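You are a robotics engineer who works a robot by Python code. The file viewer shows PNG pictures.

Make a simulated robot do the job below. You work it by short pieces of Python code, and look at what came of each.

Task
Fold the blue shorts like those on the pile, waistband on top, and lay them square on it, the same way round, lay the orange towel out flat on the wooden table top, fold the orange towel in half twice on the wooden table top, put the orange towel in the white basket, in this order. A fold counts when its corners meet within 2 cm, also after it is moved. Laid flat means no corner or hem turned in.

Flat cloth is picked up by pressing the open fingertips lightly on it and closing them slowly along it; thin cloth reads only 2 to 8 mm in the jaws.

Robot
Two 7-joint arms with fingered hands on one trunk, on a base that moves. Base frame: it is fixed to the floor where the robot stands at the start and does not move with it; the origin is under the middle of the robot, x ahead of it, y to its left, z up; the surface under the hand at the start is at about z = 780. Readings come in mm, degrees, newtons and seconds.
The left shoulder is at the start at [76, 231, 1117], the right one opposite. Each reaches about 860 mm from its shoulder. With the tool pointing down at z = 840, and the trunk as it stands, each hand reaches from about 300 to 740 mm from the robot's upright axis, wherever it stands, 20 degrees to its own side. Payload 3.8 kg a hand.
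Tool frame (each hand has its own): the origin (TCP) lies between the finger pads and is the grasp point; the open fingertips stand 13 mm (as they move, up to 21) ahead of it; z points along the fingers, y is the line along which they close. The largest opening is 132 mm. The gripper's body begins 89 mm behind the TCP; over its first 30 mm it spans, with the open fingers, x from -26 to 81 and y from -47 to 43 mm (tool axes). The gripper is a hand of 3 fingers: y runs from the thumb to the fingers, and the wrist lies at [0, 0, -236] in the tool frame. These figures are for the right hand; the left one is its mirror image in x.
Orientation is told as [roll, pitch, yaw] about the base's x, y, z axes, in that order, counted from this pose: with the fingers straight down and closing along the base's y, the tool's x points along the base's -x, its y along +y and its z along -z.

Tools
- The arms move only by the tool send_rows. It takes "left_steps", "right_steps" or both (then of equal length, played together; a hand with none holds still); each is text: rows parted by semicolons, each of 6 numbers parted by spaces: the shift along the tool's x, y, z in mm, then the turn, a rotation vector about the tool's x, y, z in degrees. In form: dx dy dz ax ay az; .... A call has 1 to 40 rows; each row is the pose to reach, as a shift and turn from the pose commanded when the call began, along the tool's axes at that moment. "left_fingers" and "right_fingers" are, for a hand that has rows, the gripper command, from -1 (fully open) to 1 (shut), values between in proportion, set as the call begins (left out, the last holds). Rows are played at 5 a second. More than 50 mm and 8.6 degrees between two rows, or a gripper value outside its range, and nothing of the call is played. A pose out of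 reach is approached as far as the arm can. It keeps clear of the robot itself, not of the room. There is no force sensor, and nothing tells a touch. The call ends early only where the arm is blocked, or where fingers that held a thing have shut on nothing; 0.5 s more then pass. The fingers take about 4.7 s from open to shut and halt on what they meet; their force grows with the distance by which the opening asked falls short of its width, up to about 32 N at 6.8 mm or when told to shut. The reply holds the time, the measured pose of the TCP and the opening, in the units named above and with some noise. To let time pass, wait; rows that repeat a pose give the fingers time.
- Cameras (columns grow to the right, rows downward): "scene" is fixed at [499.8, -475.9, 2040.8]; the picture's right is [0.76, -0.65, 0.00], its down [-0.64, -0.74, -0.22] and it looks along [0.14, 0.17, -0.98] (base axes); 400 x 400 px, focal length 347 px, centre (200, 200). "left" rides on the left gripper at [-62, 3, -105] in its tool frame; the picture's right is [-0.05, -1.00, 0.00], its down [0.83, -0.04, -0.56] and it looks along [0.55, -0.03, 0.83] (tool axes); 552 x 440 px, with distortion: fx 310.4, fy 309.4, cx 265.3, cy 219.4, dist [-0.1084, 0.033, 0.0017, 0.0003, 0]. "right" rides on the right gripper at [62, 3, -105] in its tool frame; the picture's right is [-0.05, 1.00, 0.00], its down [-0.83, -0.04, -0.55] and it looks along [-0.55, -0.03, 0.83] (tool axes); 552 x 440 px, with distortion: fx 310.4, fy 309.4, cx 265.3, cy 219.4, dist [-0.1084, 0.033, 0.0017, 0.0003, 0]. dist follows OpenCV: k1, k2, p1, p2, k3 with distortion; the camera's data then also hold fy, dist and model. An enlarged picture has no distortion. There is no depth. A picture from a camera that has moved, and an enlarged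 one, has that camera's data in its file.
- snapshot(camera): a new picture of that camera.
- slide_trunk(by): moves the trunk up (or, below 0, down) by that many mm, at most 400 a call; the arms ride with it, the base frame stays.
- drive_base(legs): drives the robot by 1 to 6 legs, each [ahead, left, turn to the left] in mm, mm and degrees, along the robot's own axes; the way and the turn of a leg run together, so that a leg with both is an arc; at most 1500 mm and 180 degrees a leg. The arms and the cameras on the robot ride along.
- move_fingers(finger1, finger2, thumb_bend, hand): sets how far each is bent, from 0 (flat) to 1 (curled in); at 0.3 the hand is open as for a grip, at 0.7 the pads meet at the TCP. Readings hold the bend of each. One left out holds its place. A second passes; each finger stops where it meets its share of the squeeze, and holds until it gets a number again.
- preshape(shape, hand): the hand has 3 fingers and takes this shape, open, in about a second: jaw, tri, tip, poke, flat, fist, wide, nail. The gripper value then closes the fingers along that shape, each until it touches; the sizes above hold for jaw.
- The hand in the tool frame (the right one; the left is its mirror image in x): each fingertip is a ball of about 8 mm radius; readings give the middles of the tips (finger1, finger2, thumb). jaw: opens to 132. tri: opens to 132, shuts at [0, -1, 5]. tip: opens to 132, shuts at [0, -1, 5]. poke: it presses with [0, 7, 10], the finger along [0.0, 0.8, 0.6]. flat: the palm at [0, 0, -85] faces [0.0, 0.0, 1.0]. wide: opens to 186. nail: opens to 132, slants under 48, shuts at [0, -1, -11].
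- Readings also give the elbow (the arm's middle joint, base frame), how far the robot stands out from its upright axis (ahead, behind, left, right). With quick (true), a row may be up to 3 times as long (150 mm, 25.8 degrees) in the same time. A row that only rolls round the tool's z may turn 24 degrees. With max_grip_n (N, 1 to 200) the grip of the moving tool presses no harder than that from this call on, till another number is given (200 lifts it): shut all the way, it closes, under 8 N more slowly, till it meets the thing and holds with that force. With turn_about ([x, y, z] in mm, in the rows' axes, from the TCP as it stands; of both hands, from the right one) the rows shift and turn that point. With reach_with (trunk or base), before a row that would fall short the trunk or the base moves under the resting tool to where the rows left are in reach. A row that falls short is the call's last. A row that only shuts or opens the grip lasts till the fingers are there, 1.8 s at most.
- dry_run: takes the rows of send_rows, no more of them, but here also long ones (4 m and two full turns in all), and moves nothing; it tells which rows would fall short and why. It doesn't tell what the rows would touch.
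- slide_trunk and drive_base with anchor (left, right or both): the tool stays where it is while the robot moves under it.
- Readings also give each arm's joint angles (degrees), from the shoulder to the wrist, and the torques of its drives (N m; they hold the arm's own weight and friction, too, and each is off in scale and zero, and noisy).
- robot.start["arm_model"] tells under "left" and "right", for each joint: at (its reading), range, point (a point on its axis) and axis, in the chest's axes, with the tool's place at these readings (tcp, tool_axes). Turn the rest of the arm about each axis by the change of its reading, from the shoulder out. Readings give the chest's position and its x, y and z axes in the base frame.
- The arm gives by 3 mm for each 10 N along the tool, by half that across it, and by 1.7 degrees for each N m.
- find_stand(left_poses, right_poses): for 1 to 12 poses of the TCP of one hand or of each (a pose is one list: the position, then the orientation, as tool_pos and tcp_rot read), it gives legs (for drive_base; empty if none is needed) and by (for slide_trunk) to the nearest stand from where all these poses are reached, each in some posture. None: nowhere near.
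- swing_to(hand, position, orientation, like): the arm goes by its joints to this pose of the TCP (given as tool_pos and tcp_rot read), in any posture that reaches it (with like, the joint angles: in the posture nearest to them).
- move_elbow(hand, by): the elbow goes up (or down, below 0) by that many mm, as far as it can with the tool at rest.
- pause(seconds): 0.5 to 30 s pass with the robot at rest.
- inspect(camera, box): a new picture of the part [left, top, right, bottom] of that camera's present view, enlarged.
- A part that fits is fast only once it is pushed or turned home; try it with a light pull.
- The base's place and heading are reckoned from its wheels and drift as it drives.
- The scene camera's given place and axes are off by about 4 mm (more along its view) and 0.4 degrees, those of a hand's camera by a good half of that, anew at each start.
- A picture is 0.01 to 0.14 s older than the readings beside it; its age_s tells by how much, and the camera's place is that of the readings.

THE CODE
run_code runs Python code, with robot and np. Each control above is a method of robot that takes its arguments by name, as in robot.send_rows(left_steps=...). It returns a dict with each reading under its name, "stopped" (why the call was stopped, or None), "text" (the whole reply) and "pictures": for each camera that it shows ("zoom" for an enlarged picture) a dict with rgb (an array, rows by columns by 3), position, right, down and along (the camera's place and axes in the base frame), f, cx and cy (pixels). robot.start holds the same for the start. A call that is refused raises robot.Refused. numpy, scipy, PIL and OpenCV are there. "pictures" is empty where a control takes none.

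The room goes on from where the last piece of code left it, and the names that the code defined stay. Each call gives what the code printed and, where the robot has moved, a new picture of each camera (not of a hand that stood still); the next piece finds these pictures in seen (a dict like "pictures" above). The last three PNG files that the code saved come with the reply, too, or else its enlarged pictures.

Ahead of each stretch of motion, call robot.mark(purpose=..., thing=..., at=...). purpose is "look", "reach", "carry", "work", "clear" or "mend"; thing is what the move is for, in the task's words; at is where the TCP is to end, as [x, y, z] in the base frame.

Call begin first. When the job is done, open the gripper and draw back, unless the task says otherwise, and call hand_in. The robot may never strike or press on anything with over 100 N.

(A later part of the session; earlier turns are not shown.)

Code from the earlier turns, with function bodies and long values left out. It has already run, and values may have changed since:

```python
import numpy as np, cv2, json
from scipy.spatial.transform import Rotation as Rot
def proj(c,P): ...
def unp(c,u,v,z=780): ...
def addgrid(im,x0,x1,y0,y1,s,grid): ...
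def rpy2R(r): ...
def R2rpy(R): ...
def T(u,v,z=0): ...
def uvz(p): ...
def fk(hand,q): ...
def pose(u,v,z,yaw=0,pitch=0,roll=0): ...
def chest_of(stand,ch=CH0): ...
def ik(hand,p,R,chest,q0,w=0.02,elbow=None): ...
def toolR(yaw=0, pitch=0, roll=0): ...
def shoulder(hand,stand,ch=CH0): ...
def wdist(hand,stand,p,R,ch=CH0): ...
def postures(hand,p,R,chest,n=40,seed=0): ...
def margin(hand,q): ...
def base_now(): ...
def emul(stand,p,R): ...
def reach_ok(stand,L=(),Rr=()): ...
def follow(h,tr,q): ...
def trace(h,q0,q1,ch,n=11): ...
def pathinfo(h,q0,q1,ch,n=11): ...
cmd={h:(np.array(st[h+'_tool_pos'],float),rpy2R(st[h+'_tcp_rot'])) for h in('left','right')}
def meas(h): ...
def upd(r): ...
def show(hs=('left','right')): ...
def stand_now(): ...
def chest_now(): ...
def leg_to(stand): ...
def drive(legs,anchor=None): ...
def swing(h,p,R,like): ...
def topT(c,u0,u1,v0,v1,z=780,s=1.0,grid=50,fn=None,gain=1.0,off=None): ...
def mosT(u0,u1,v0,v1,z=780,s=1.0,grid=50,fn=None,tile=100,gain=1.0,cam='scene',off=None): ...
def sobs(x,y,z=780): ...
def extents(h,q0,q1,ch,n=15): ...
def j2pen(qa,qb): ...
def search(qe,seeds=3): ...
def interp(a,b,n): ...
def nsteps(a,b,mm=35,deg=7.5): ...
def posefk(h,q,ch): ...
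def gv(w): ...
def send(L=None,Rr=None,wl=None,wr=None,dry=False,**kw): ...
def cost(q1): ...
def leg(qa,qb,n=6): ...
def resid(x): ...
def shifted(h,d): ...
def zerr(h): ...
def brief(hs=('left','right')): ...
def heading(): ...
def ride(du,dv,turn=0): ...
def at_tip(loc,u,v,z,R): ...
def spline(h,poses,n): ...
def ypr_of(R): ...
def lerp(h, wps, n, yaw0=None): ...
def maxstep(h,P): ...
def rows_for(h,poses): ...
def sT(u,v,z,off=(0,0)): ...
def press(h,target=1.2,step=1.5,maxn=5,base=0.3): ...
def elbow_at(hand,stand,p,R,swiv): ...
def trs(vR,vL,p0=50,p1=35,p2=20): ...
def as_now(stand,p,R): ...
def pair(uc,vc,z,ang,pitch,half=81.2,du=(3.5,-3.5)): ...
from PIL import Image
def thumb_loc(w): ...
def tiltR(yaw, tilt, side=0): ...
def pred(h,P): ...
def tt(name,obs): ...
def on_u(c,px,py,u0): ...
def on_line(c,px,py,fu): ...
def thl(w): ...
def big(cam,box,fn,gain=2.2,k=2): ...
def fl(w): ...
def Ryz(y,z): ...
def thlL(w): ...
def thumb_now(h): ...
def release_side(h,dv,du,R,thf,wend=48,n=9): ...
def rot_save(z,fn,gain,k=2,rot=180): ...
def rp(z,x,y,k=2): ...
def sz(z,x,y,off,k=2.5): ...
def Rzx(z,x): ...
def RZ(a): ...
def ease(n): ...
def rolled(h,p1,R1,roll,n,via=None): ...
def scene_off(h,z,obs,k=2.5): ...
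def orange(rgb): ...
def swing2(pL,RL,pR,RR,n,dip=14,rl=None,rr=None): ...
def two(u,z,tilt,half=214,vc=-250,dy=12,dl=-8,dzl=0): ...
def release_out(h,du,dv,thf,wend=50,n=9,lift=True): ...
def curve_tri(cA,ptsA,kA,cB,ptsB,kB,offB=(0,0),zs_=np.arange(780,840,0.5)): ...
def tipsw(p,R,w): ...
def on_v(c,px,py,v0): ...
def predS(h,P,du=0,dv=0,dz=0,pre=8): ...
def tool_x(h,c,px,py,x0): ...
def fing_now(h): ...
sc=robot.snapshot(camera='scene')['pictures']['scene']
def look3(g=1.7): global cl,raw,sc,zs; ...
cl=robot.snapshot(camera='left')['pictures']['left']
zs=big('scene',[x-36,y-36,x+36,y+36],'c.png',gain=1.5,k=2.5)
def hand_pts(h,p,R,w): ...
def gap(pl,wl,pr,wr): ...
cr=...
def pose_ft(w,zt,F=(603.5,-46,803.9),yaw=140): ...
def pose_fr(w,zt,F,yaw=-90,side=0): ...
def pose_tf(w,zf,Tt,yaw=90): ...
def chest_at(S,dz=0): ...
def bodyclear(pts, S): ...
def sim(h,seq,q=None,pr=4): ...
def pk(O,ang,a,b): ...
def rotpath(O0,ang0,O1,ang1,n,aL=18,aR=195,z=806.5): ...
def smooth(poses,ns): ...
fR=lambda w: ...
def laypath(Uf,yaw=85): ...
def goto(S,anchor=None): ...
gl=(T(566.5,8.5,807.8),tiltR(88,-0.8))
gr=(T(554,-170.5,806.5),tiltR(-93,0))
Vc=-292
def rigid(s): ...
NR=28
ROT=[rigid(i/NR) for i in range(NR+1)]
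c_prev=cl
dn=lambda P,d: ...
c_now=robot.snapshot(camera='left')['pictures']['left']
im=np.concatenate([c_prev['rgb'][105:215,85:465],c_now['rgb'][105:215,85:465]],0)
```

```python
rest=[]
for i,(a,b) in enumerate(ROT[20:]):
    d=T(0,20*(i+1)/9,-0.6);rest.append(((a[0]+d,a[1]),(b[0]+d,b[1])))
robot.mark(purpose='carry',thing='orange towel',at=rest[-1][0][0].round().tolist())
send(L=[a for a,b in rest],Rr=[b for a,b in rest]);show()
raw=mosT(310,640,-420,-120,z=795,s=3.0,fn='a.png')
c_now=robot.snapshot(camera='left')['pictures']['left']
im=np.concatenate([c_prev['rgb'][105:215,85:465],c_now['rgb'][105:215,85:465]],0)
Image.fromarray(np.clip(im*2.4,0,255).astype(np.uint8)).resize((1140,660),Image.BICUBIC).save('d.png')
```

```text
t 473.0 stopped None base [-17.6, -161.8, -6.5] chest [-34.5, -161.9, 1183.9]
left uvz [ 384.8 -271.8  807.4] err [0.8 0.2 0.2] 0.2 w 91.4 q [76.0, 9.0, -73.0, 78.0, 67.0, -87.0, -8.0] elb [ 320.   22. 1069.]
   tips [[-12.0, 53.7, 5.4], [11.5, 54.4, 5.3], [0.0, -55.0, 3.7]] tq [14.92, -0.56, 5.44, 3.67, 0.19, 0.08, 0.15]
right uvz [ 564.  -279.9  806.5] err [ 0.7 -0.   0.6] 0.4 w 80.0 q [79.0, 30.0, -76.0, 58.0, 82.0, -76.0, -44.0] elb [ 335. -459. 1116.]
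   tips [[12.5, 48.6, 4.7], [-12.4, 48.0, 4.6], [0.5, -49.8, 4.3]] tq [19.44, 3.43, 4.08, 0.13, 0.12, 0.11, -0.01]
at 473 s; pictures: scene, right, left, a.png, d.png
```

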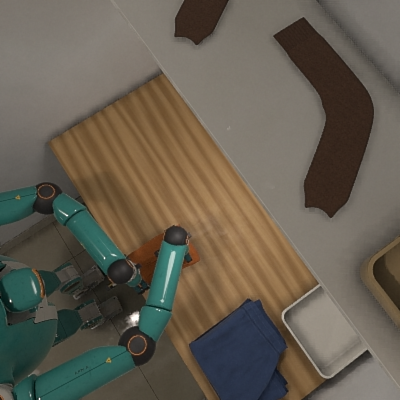

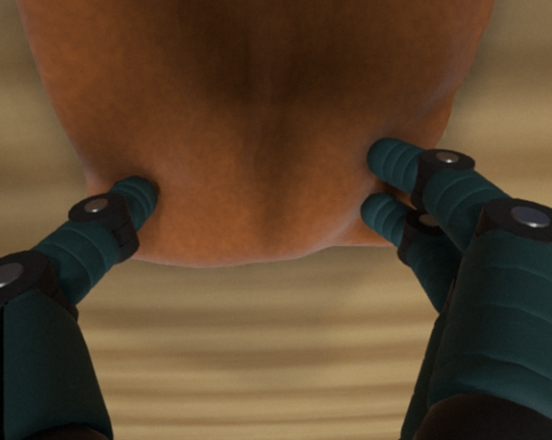

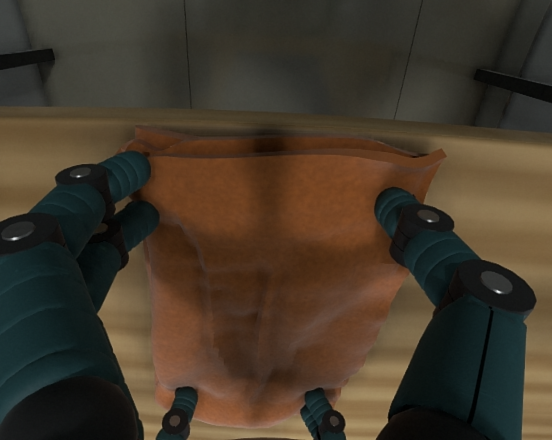

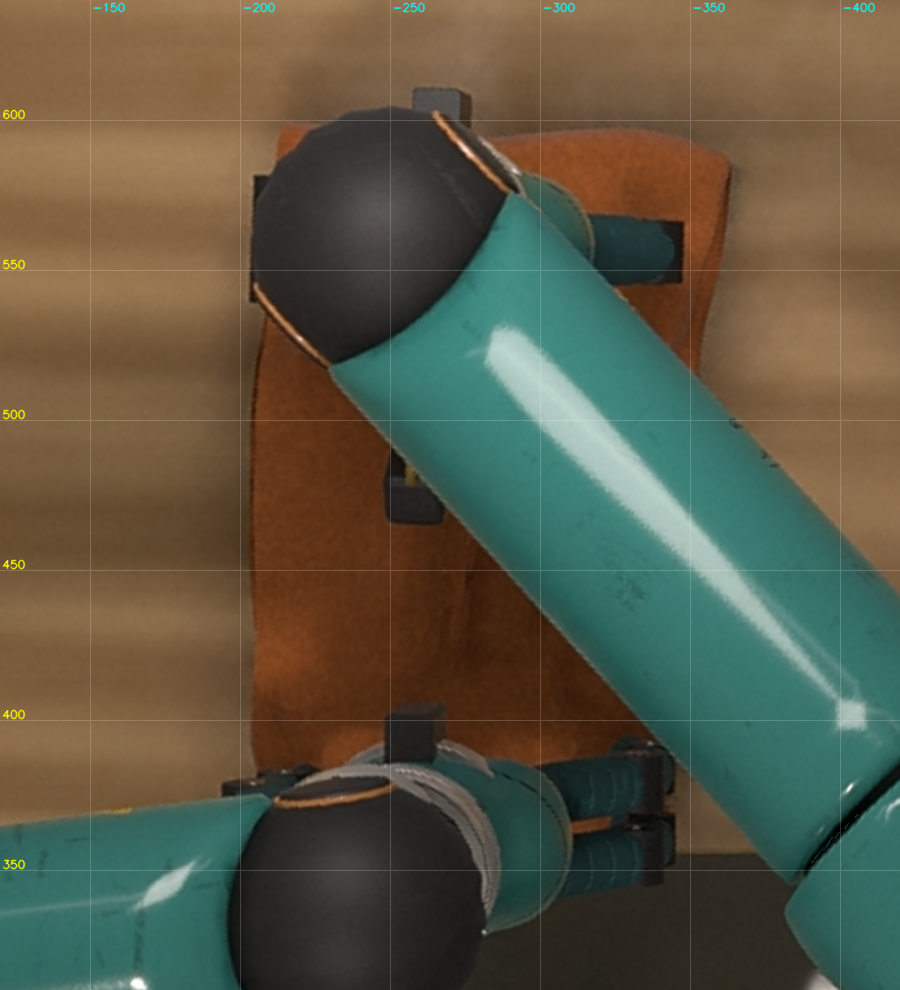

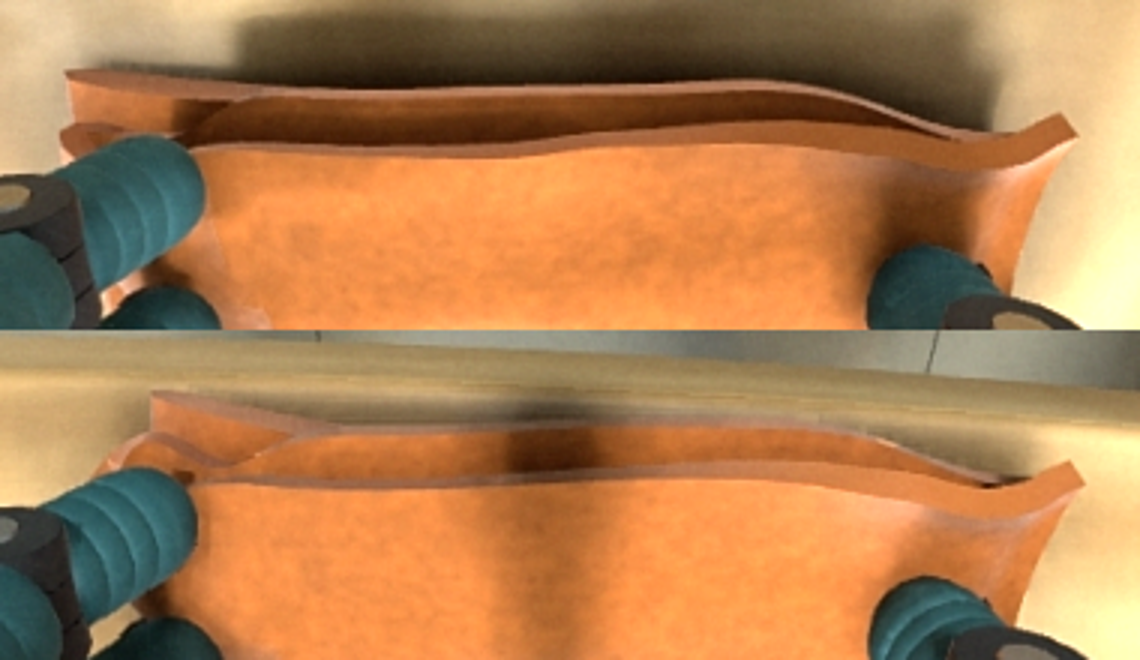

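```python
pl,Rl=cmd['left'];pr_,Rr_=cmd['right']
PL=spline('left',[(pl+T(0,0,28),Rl),(T(388,-205,862),tiltR(180,-12)),(T(392,-125,858),tiltR(180,-28))],[2,3,4])
PR=spline('right',[(pr_+T(0,0,28),Rr_),(T(510,-345,885),tiltR(45,10))],[2,7])
print(maxstep('left',PL),maxstep('right',PR),[gap(a,80,b,76) for a,b in zip(PL,PR)])
robot.mark(purpose='clear',thing='orange towel',at=PL[-1][0].round().tolist())
send(L=PL,Rr=PR,wr=74);show()
def look4(g=1.8,c=(365,-270)):
    global raw,cl,zs,cr
    raw=mosT(300,640,-400,-140,z=795,s=3.0,fn='a.png',gain=1.2)
    cl=robot.snapshot(camera='left')['pictures']['left'];cr=robot.snapshot(camera='right')['pictures']['right']
    Image.fromarray(np.clip(cl['rgb']*g,0,255).astype(np.uint8)).resize((1104,880),Image.BICUBIC).save('b.png')
    x,y=proj(sc,T(c[0],c[1],800));zs=big('scene',[x-28,y-28,x+28,y+28],'c.png',gain=1.7,k=2.5)
look4()
```

```text
(np.float64(29.5), np.float64(4.0)) (np.float64(20.6), np.float64(6.8)) [np.float64(26.8), np.float64(26.8), np.float64(30.6), np.float64(54.7), np.float64(78.9), np.float64(83.0), np.float64(76.2), np.float64(87.9), np.float64(108.1)]
STOPPED stopped in row 3 (right hand): the held thing left the tool; the commanded pose is now the measured one
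time: 474.0
left_tool_pos: [352.8, -302.7, 845.9]
left_tcp_rot: [3.9, 0.2, 172.9]
left_gripper_width: 91.4
left_shape: jaw
left_bend: [0.42, 0.42, 0.42]
left_fingertips: [[-12.0, 53.7, 5.4], [11.5, 54.4, 5.3], [0.0, -55.0, 3.7]]
left_joint angles: [76.2, 13.7, -69.2, 86.3, 69.1, -88.4, -6.2]
left_joint torques: [14.46, 0.43, 6.07, 2.92, 0.08, -0.01, 0.05]
left_elbow: [331.2, 11.1, 1081.0]
right_tool_pos: [527.4, -342.1, 843.3]
right_tcp_rot: [-1.2, -0.6, -2.4]
right_gripper_width: 74.0
right_shape: jaw
right_bend: [0.48, 0.48, 0.48]
right_fingertips: [[12.2, 45.7, 5.3], [-12.1, 44.9, 5.3], [0.
t 474.0 stopped stopped in row 3 (right hand): the held thing left the tool; the commanded pose is now the measured one base [-17.6, -161.7, -6.5] chest [-34.1, -160.9, 1183.9]
left uvz [ 384.8 -260.8  845.9] err [  -7.2 -135.8  -12.1] 24.1 w 91.4 q [76.0, 14.0, -69.0, 86.0, 69.0, -88.0, -6.0] elb [ 328.   49. 1081.]
   tips [[-12.0, 53.7, 5.4], [11.5, 54.4, 5.3], [0.0, -55.0, 3.7]] tq [14.46, 0.43, 6.07, 2.92, 0.08, -0.01, 0.05]
right uvz [ 562.7 -280.2  843.3] err [ 52.7  64.8 -41.7] 41.8 w 74.0 q [81.0, 32.0, -75.0, 63.0, 82.0, -80.0, -47.0] elb [ 337. -468. 1135.]
   tips [[12.2, 45.7, 5.3], [-12.1, 44.9, 5.3], [0.3, -46.5, 5.1]] tq [20.82, 4.11, 4.75, 0.12, 0.11, 0.02, -0.04]
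at 474 s; pictures: scene, right, left, a.png, b.png, c.png
```

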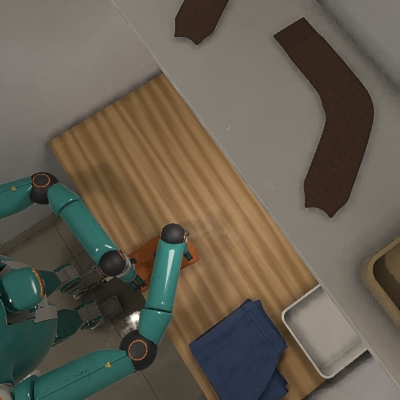

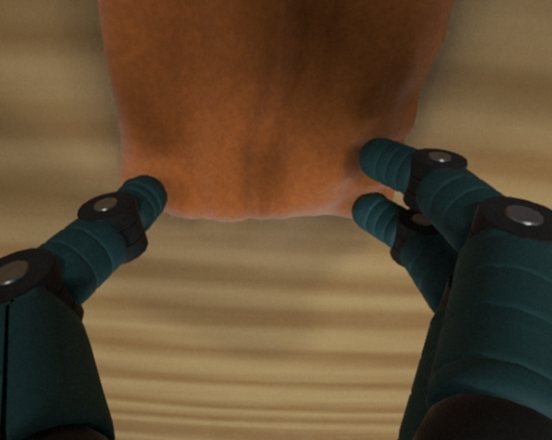

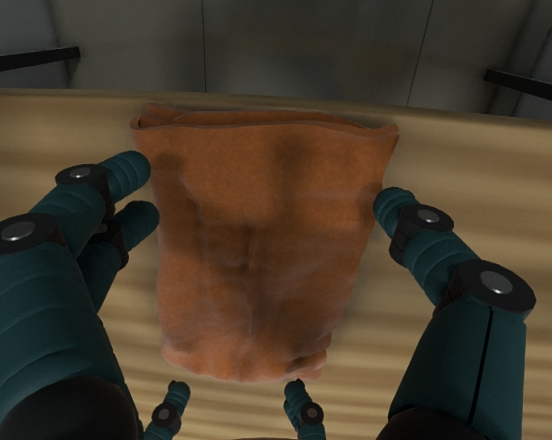

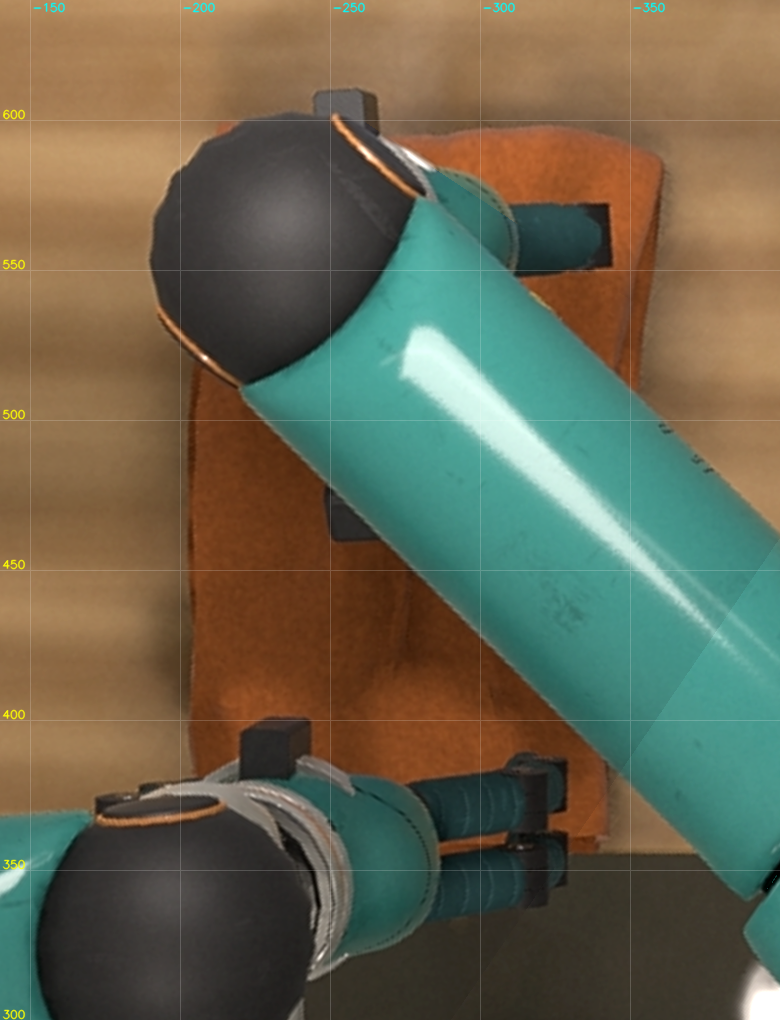

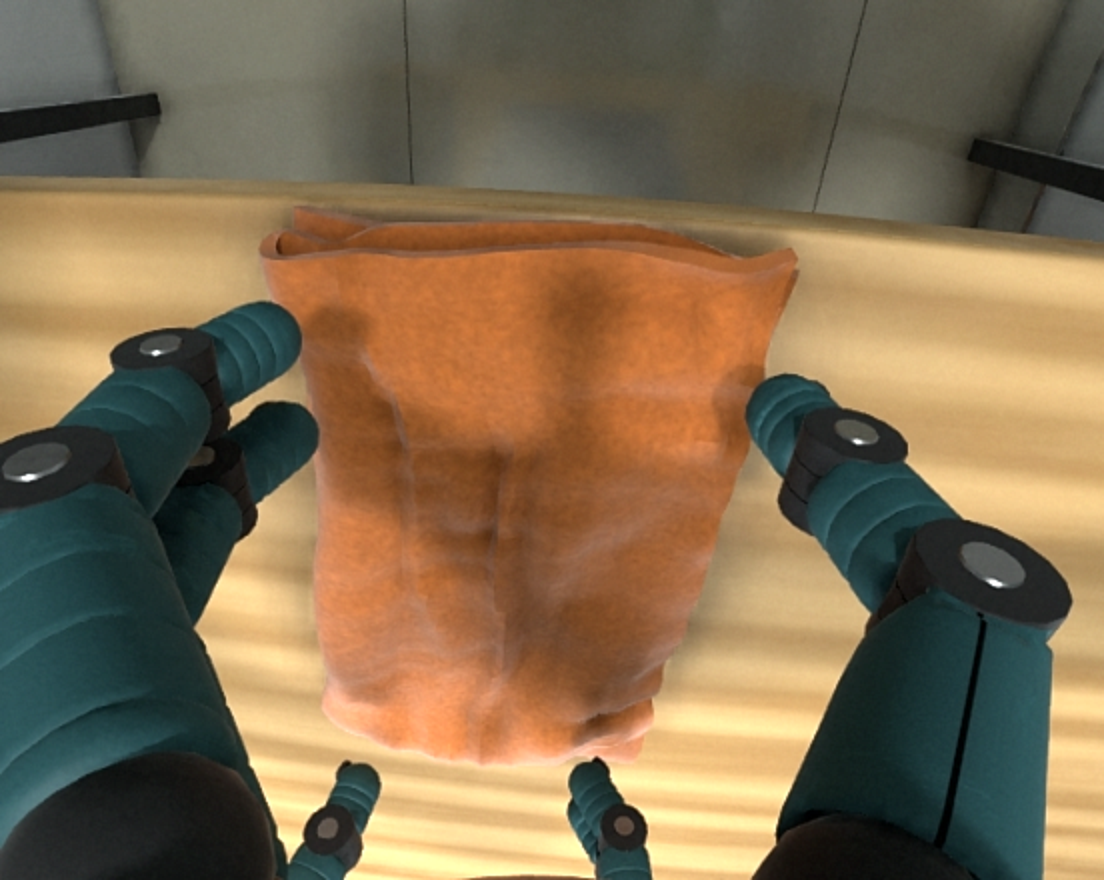

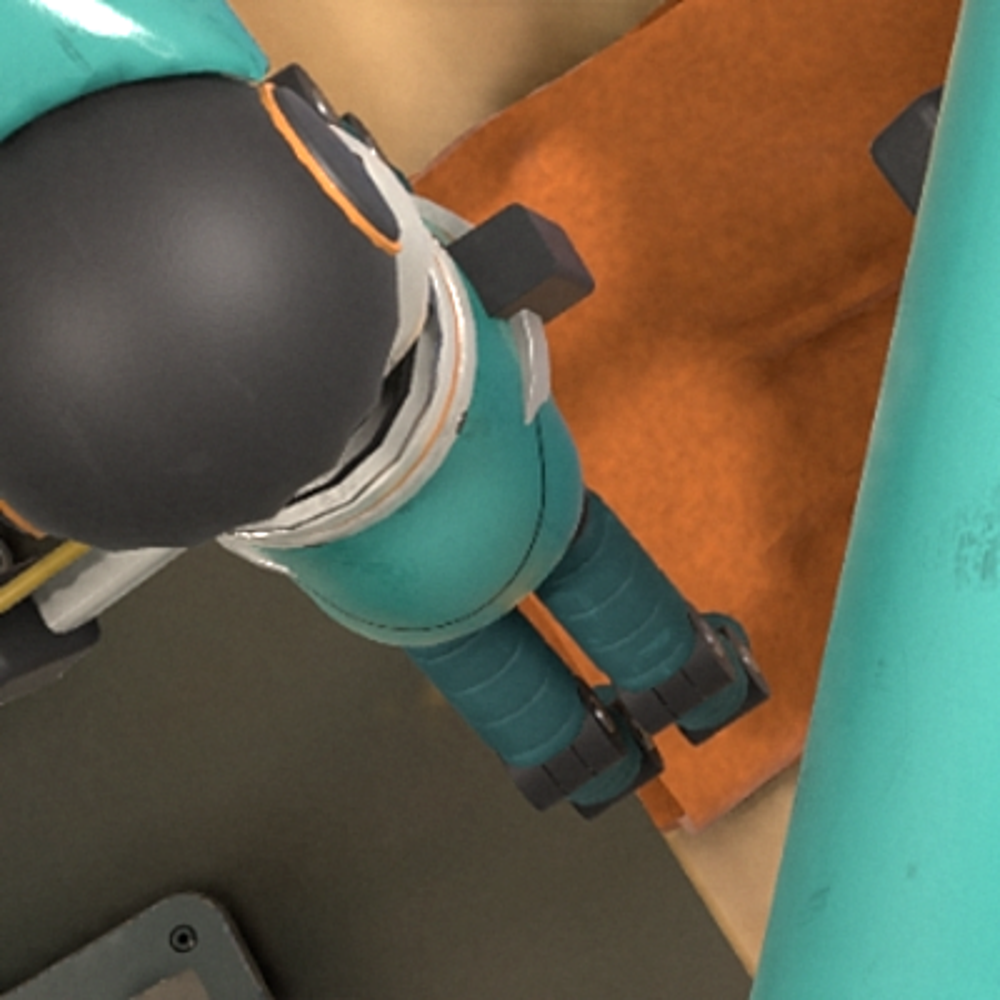

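```python
for h in cmd: cmd[h]=meas(h)
PL=spline('left',[(T(388,-205,862),tiltR(180,-12)),(T(392,-125,858),tiltR(180,-28))],[3,4])
PR=spline('right',[(T(510,-345,885),tiltR(45,10))],[7])
print(maxstep('left',PL),maxstep('right',PR))
send(L=PL,Rr=PR);show();look4()
```

```text
(np.float64(20.7), np.float64(4.0)) (np.float64(13.3), np.float64(6.0))
t 476.0 stopped None base [-17.6, -161.8, -6.5] chest [-34.1, -162.3, 1183.9]
left uvz [ 392.2 -125.8  859.9] err [ 0.2 -0.8  1.9] 0.3 w 91.4 q [55.0, 46.0, -55.0, 111.0, 76.0, -70.0, -23.0] elb [ 256.  251. 1051.]
   tips [[-12.0, 53.7, 5.4], [11.5, 54.4, 5.3], [0.0, -55.0, 3.7]] tq [12.72, 5.06, 6.64, 3.45, 0.07, 0.42, 0.02]
right uvz [ 510.8 -346.1  886.7] err [ 0.8 -1.1  1.7] 0.2 w 74.4 q [82.0, 50.0, -78.0, 93.0, 77.0, -82.0, -73.0] elb [ 310. -556. 1174.]
   tips [[12.2, 45.7, 5.3], [-12.1, 44.9, 5.3], [0.3, -46.5, 5.1]] tq [17.86, 4.72, 5.41, 0.29, -0.08, 0.14, 0.04]
at 476 s; pictures: scene, right, left, a.png, b.png, c.png
```

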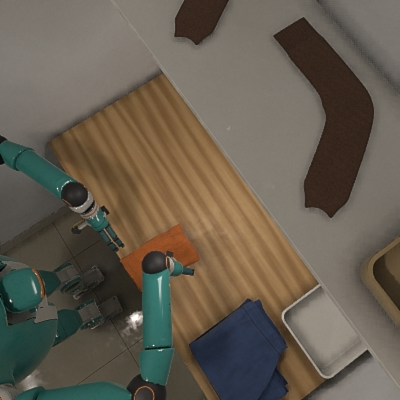

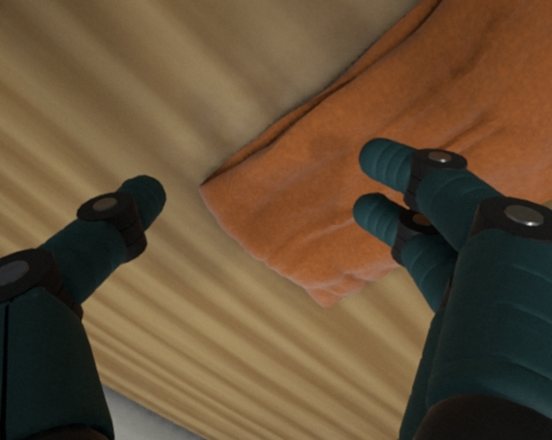

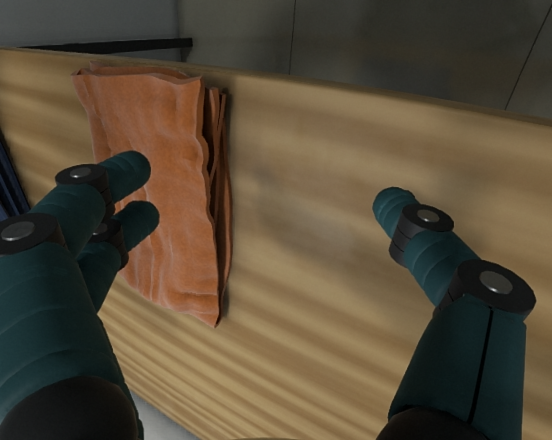

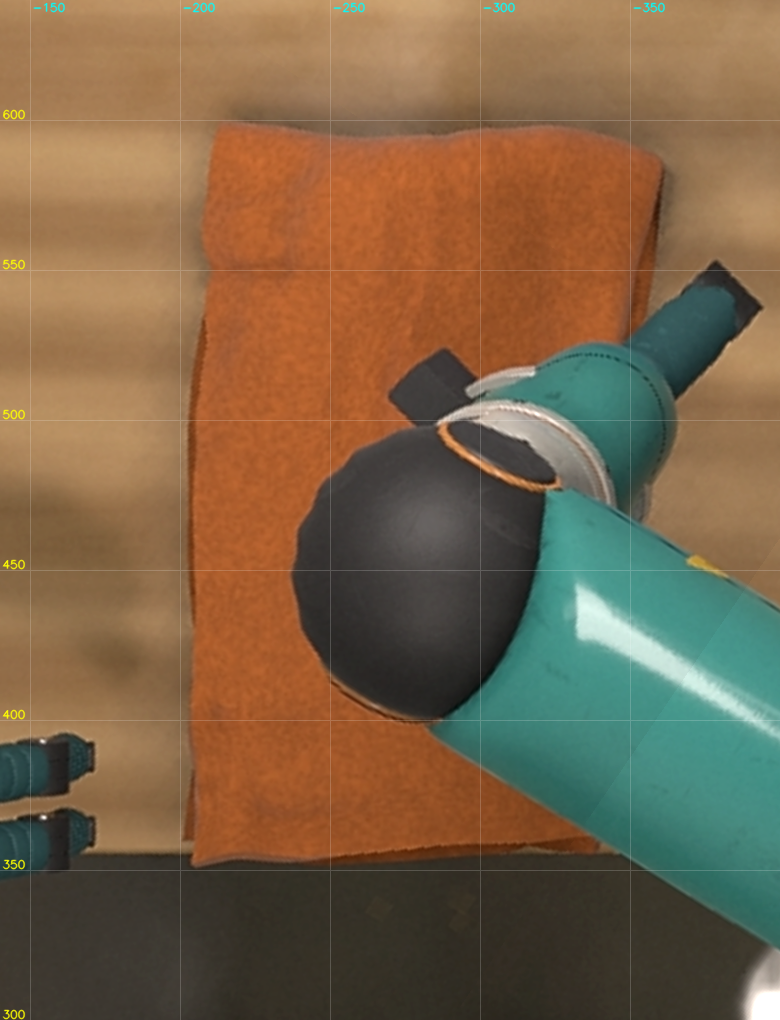

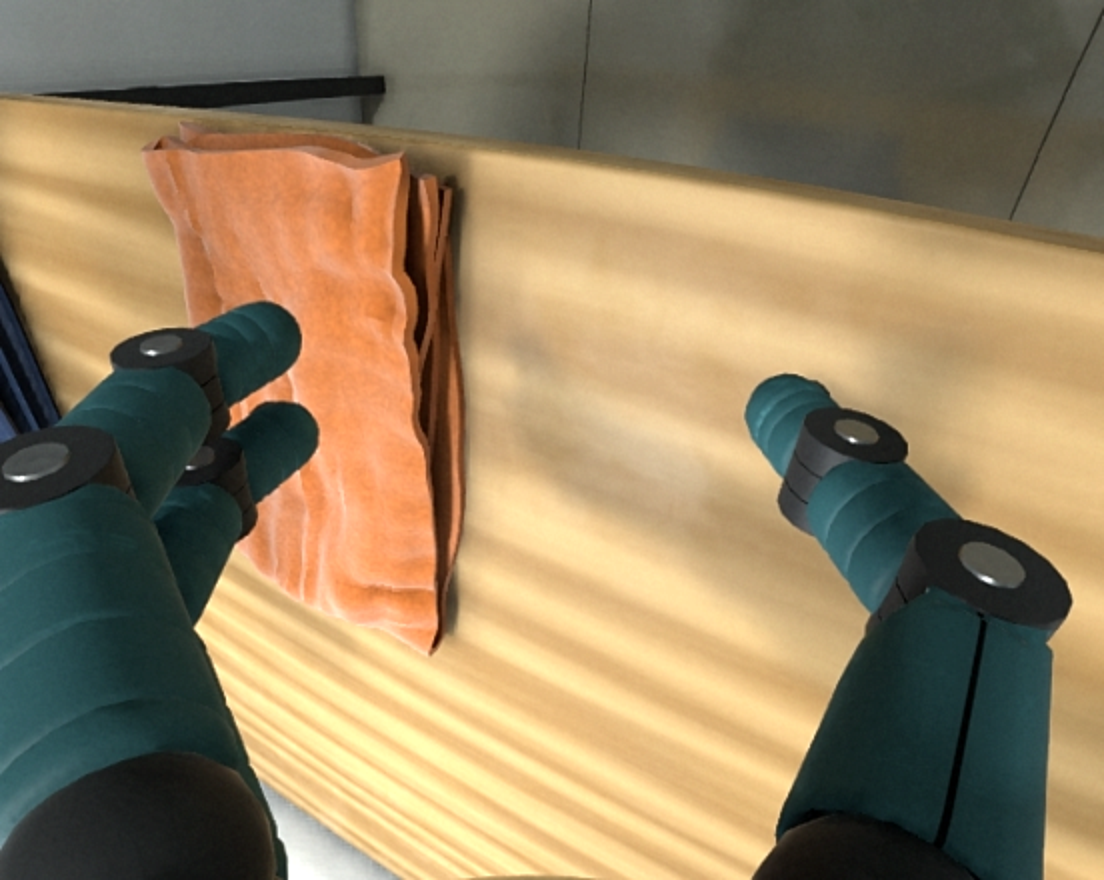

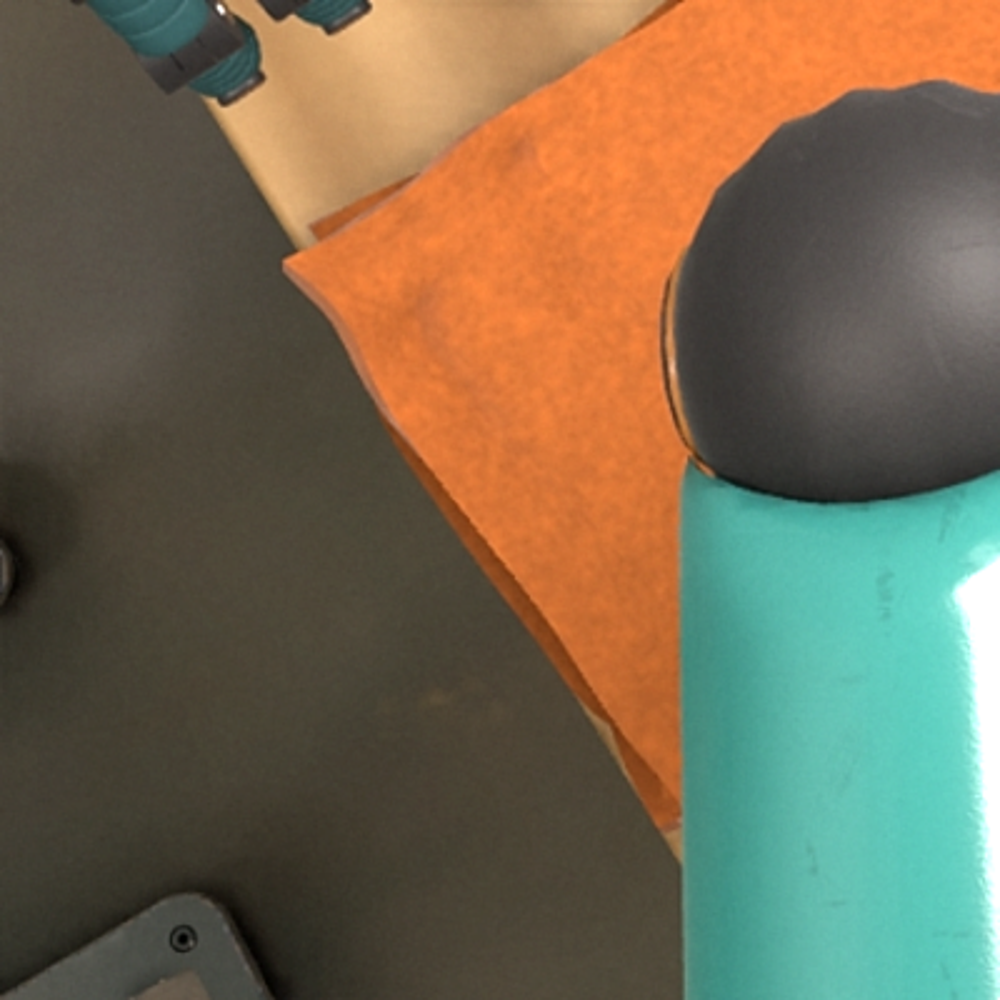

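```python
zl=big('left',[165,55,255,145],'d.png',gain=2.6,k=2)
z2=big('left',[60,45,130,115],'e.png',gain=2.6,k=2)
```

```text
at 476 s; pictures: d.png, e.png
```

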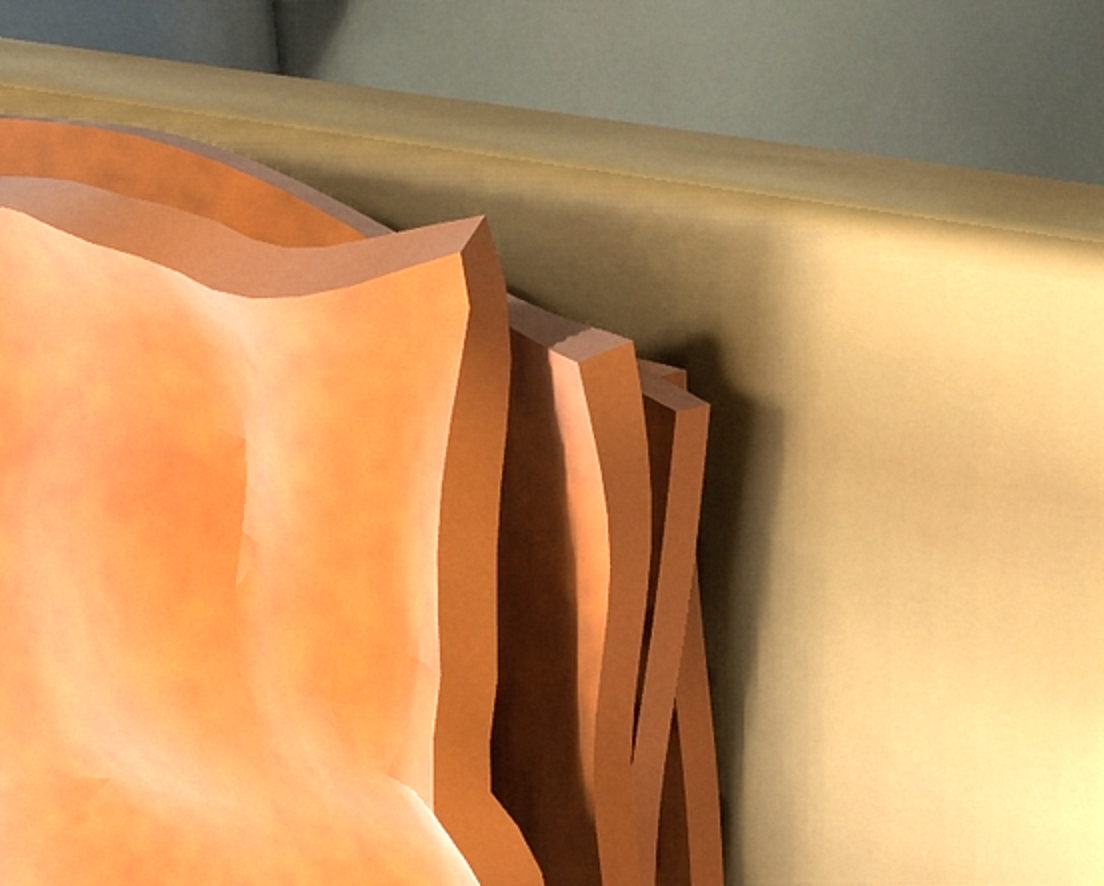

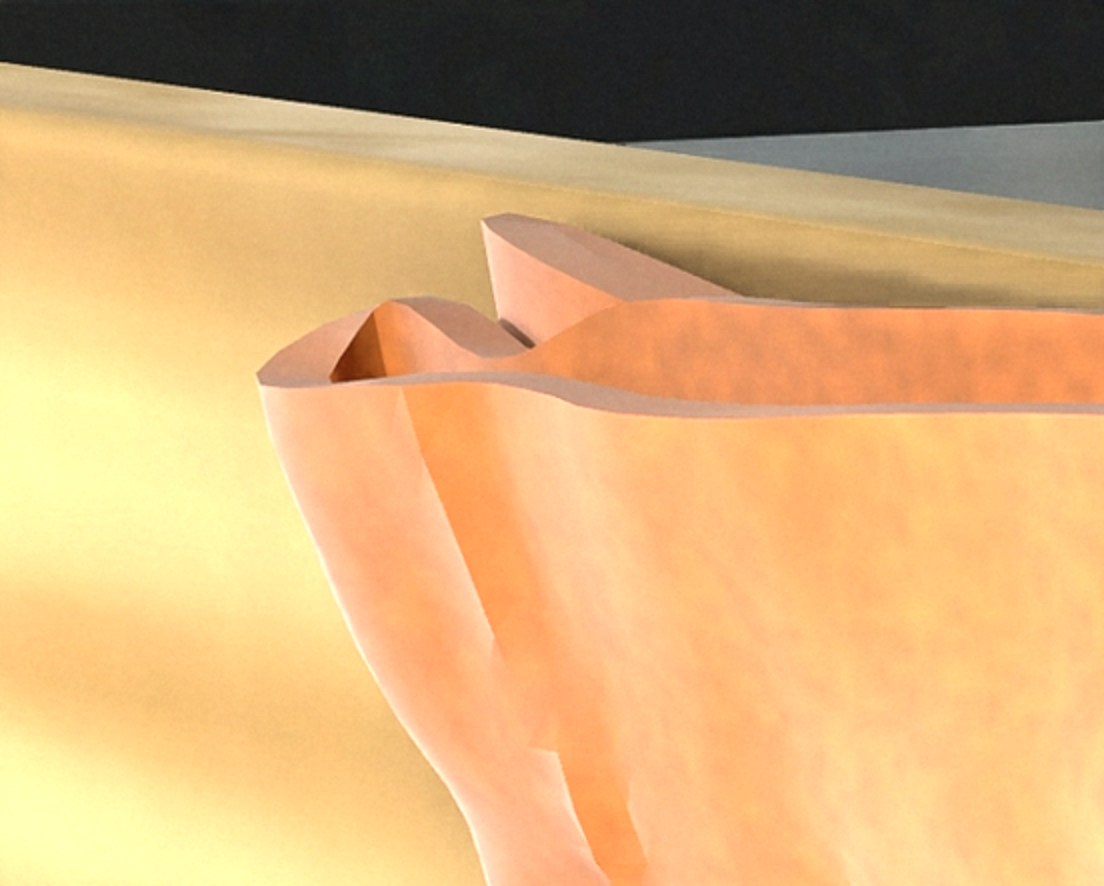

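```python
for p in [(100,98),(500,158),(800,200),(1090,240)]: print('edge',uvz(unp(zl,p[0]/2,p[1]/2,780)).round(1))
for p in [(205,100),(295,245),(630,780),(675,855)]: print('edge scene',uvz(unp(zs,p[0]/2.5,p[1]/2.5,778)).round(1))
print('closed corner L',uvz(unp(cl,432/2,655/2,786)).round(1))
o_=scene_off('left',zs,{0:(228,72)})
for off in [(5.5,8.5),(4,5),(4,2)]:
    tt('L4',[(zl,460/2,252/2),sz(zs,284,261,off)]);tt('L3',[(zl,580/2,362/2),sz(zs,310,228,off)]);tt('L2',[(zl,677/2,411/2),sz(zs,310,228,off)])
    tt('near up',[(z2,258/2,380/2),sz(zs,690,830,off)]);tt('near lo',[(z2,483/2,220/2),sz(zs,665,830,off)])
print('L1',uvz(unp(zl,687/2,372/2,780)).round(1),'L2',uvz(unp(zl,677/2,411/2,788)).round(1),'L3',uvz(unp(zl,580/2,362/2,796)).round(1))
```

```text
edge [ 359.1 -251.4  780. ]
edge [ 359.2 -215.   780. ]
edge [ 359.1 -190.6  780. ]
edge [ 359.  -169.1  780. ]
edge scene [ 353.  -164.8  778. ]
edge scene [ 352.9 -199.8  778. ]
edge scene [ 353.2 -326.   778. ]
edge scene [ 352.9 -343.1  778. ]
closed corner L [ 614.2 -212.5  786. ]
off [[5.0, 7.3, 0.0]]
L4 [ 359.8 -197.6  806.9] [0.2 0.2]
L3 [ 366.3 -193.9  800.5] [0.2 0.2]
L2 [ 367.6 -191.9  794.6] [2.6 2.6]
near up [ 368.5 -333.1  799.6] [1.8 1.8]
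near lo [ 360.8 -329.6  782.6] [0.7 0.7]
L4 [ 359.1 -200.2  804.3] [1.5 1.5]
L3 [ 365.7 -196.4  797.9] [1.6 1.6]
L2 [ 367.  -194.4  792. ] [4. 4.]
near up [ 367.9 -336.3  798. ] [3. 3.]
near lo [ 360.1 -332.8  780.7] [1.8 1.8]
L4 [ 359.2 -202.6  801.6] [2.1 2.1]
L3 [ 365.9 -198.7  795.2] [2.2 2.2]
L2 [ 367.2 -196.6  789.2] [4.7 4.7]
near up [ 368.  -339.1  796.4] [3.3 3.3]
near lo [ 360.1 -335.6  778.9] [2.2 2.2]
L1 [ 371.  -199.9  780. ] L2 [ 371.6 -195.3  788. ] L3 [ 367.6 -197.1  796. ]
at 476 s; pictures: none, as the robot has not moved
```

```python
tR=lambda w:np.array([0,-(w/2+9.2),4.8])
Vp=-264.5;Rg=tiltR(90,42)
a1=(T(385,-285,865),tiltR(82,34));a2=at_tip(tR(74),402,Vp,835,Rg);a3=at_tip(tR(74),408,Vp,812,Rg)
PR=spline('right',[a1,a2,a3],[7,3,3])
print(maxstep('right',PR),[gap(cmd['left'],91,p,74) for p in PR])
for p in PR[5:]: print(uvz(p[0]+p[1]@tR(74)).round(),uvz(p[0]+p[1]@fR(74)).round())
S=stand_now();sim('right',[(S,0,p) for p in PR],pr=4);send(Rr=PR,dry=True);
```

```text
(np.float64(26.5), np.float64(6.3)) [np.float64(84.3), np.float64(72.5), np.float64(68.0), np.float64(66.3), np.float64(66.1), np.float64(60.6), np.float64(60.6), np.float64(58.8), np.float64(60.0), np.float64(62.9), np.float64(66.5), np.float64(67.4), np.float64(65.7)]
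[ 437. -303.  890.] [ 361. -284.  843.]
[ 426. -291.  887.] [ 351. -280.  836.]
[ 415. -280.  874.] [ 343. -273.  820.]
[ 406. -270.  852.] [ 336. -267.  794.]
[ 402. -264.  835.] [ 335. -264.  774.]
[ 402. -264.  825.] [ 335. -264.  764.]
[ 404. -264.  816.] [ 336. -264.  756.]
[ 408. -264.  812.] [ 341. -264.  751.]
right [   1. -163.    0.] [ 485. -335.  885.] [ 82.  51. -79. 103.  72. -82. -70.] 0.0 elb [ 307. -564. 1174.] body 326
right [   1. -163.    0.] [ 424. -309.  878.] [ 81.  51. -85. 123.  55. -86. -62.] 0.0 elb [ 305. -565. 1168.] body 232
right [   1. -163.    0.] [ 385. -285.  865.] [ 80.  47. -94. 134.  36. -91. -61.] 0.0 elb [ 312. -547. 1148.] body 152
right [   1. -163.    0.] [ 364. -264.  808.] [  73.   39. -105.  131.   13.  -93.  -59.] 0.0 elb [ 309. -523. 1093.] body 105
right [   1. -163.    0.] [ 370. -264.  785.] [  71.   38. -107.  127.   11.  -90.  -58.] 0.0 elb [ 306. -521. 1082.] body 111
right [   1. -163.    0.] [ 370. -264.  785.] [  71.   38. -107.  127.   11.  -90.  -58.] 0.0 elb [ 306. -521. 1082.] body 111
every row is in reach
right fingertips at the last pose, as now bent (base frame): [[307.0, -314.0, 753.0], [310.0, -290.0, 753.0], [376.0, -310.0, 814.0]]
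at 476 s; pictures: scene
```

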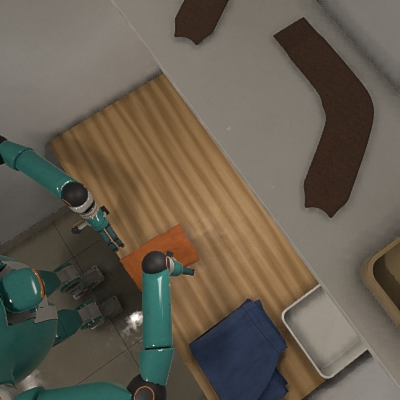

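```python
robot.mark(purpose='reach',thing='orange towel',at=PR[-1][0].round().tolist())
send(Rr=PR);show(('right',));print(thumb_now('right'),fing_now('right'))
def look5(g=1.4,c=(365,-270)):
    global raw,cl,zs,cr
    cl=robot.snapshot(camera='left')['pictures']['left'];cr=robot.snapshot(camera='right')['pictures']['right']
    Image.fromarray(np.clip(cr['rgb']*g,0,255).astype(np.uint8)).resize((1104,880),Image.BICUBIC).save('a.png')
    Image.fromarray(np.clip(cl['rgb']*1.8,0,255).astype(np.uint8)).resize((1104,880),Image.BICUBIC).save('b.png')
    x,y=proj(sc,T(c[0],c[1],800));zs=big('scene',[x-34,y-34,x+34,y+34],'c.png',gain=1.7,k=2.5)
look5()
```

```text
t 479.0 stopped None base [-17.6, -161.7, -6.5] chest [-34.2, -161.9, 1183.8]
right uvz [ 371.  -265.4  785.5] err [ 0.6 -0.9  0.8] 0.3 w 74.4 q [72.0, 38.0, -107.0, 127.0, 12.0, -90.0, -57.0] elb [ 308. -520. 1086.]
   tips [[12.2, 45.7, 5.3], [-12.1, 44.9, 5.3], [0.3, -46.5, 5.1]] tq [13.17, 3.24, 3.73, 2.28, -0.37, -0.09, -0.06]
[ 408.42368263 -264.8         811.97779573] [ 340.33681377 -264.55        750.40297711]
at 479 s; pictures: scene, right, a.png, b.png, c.png
```

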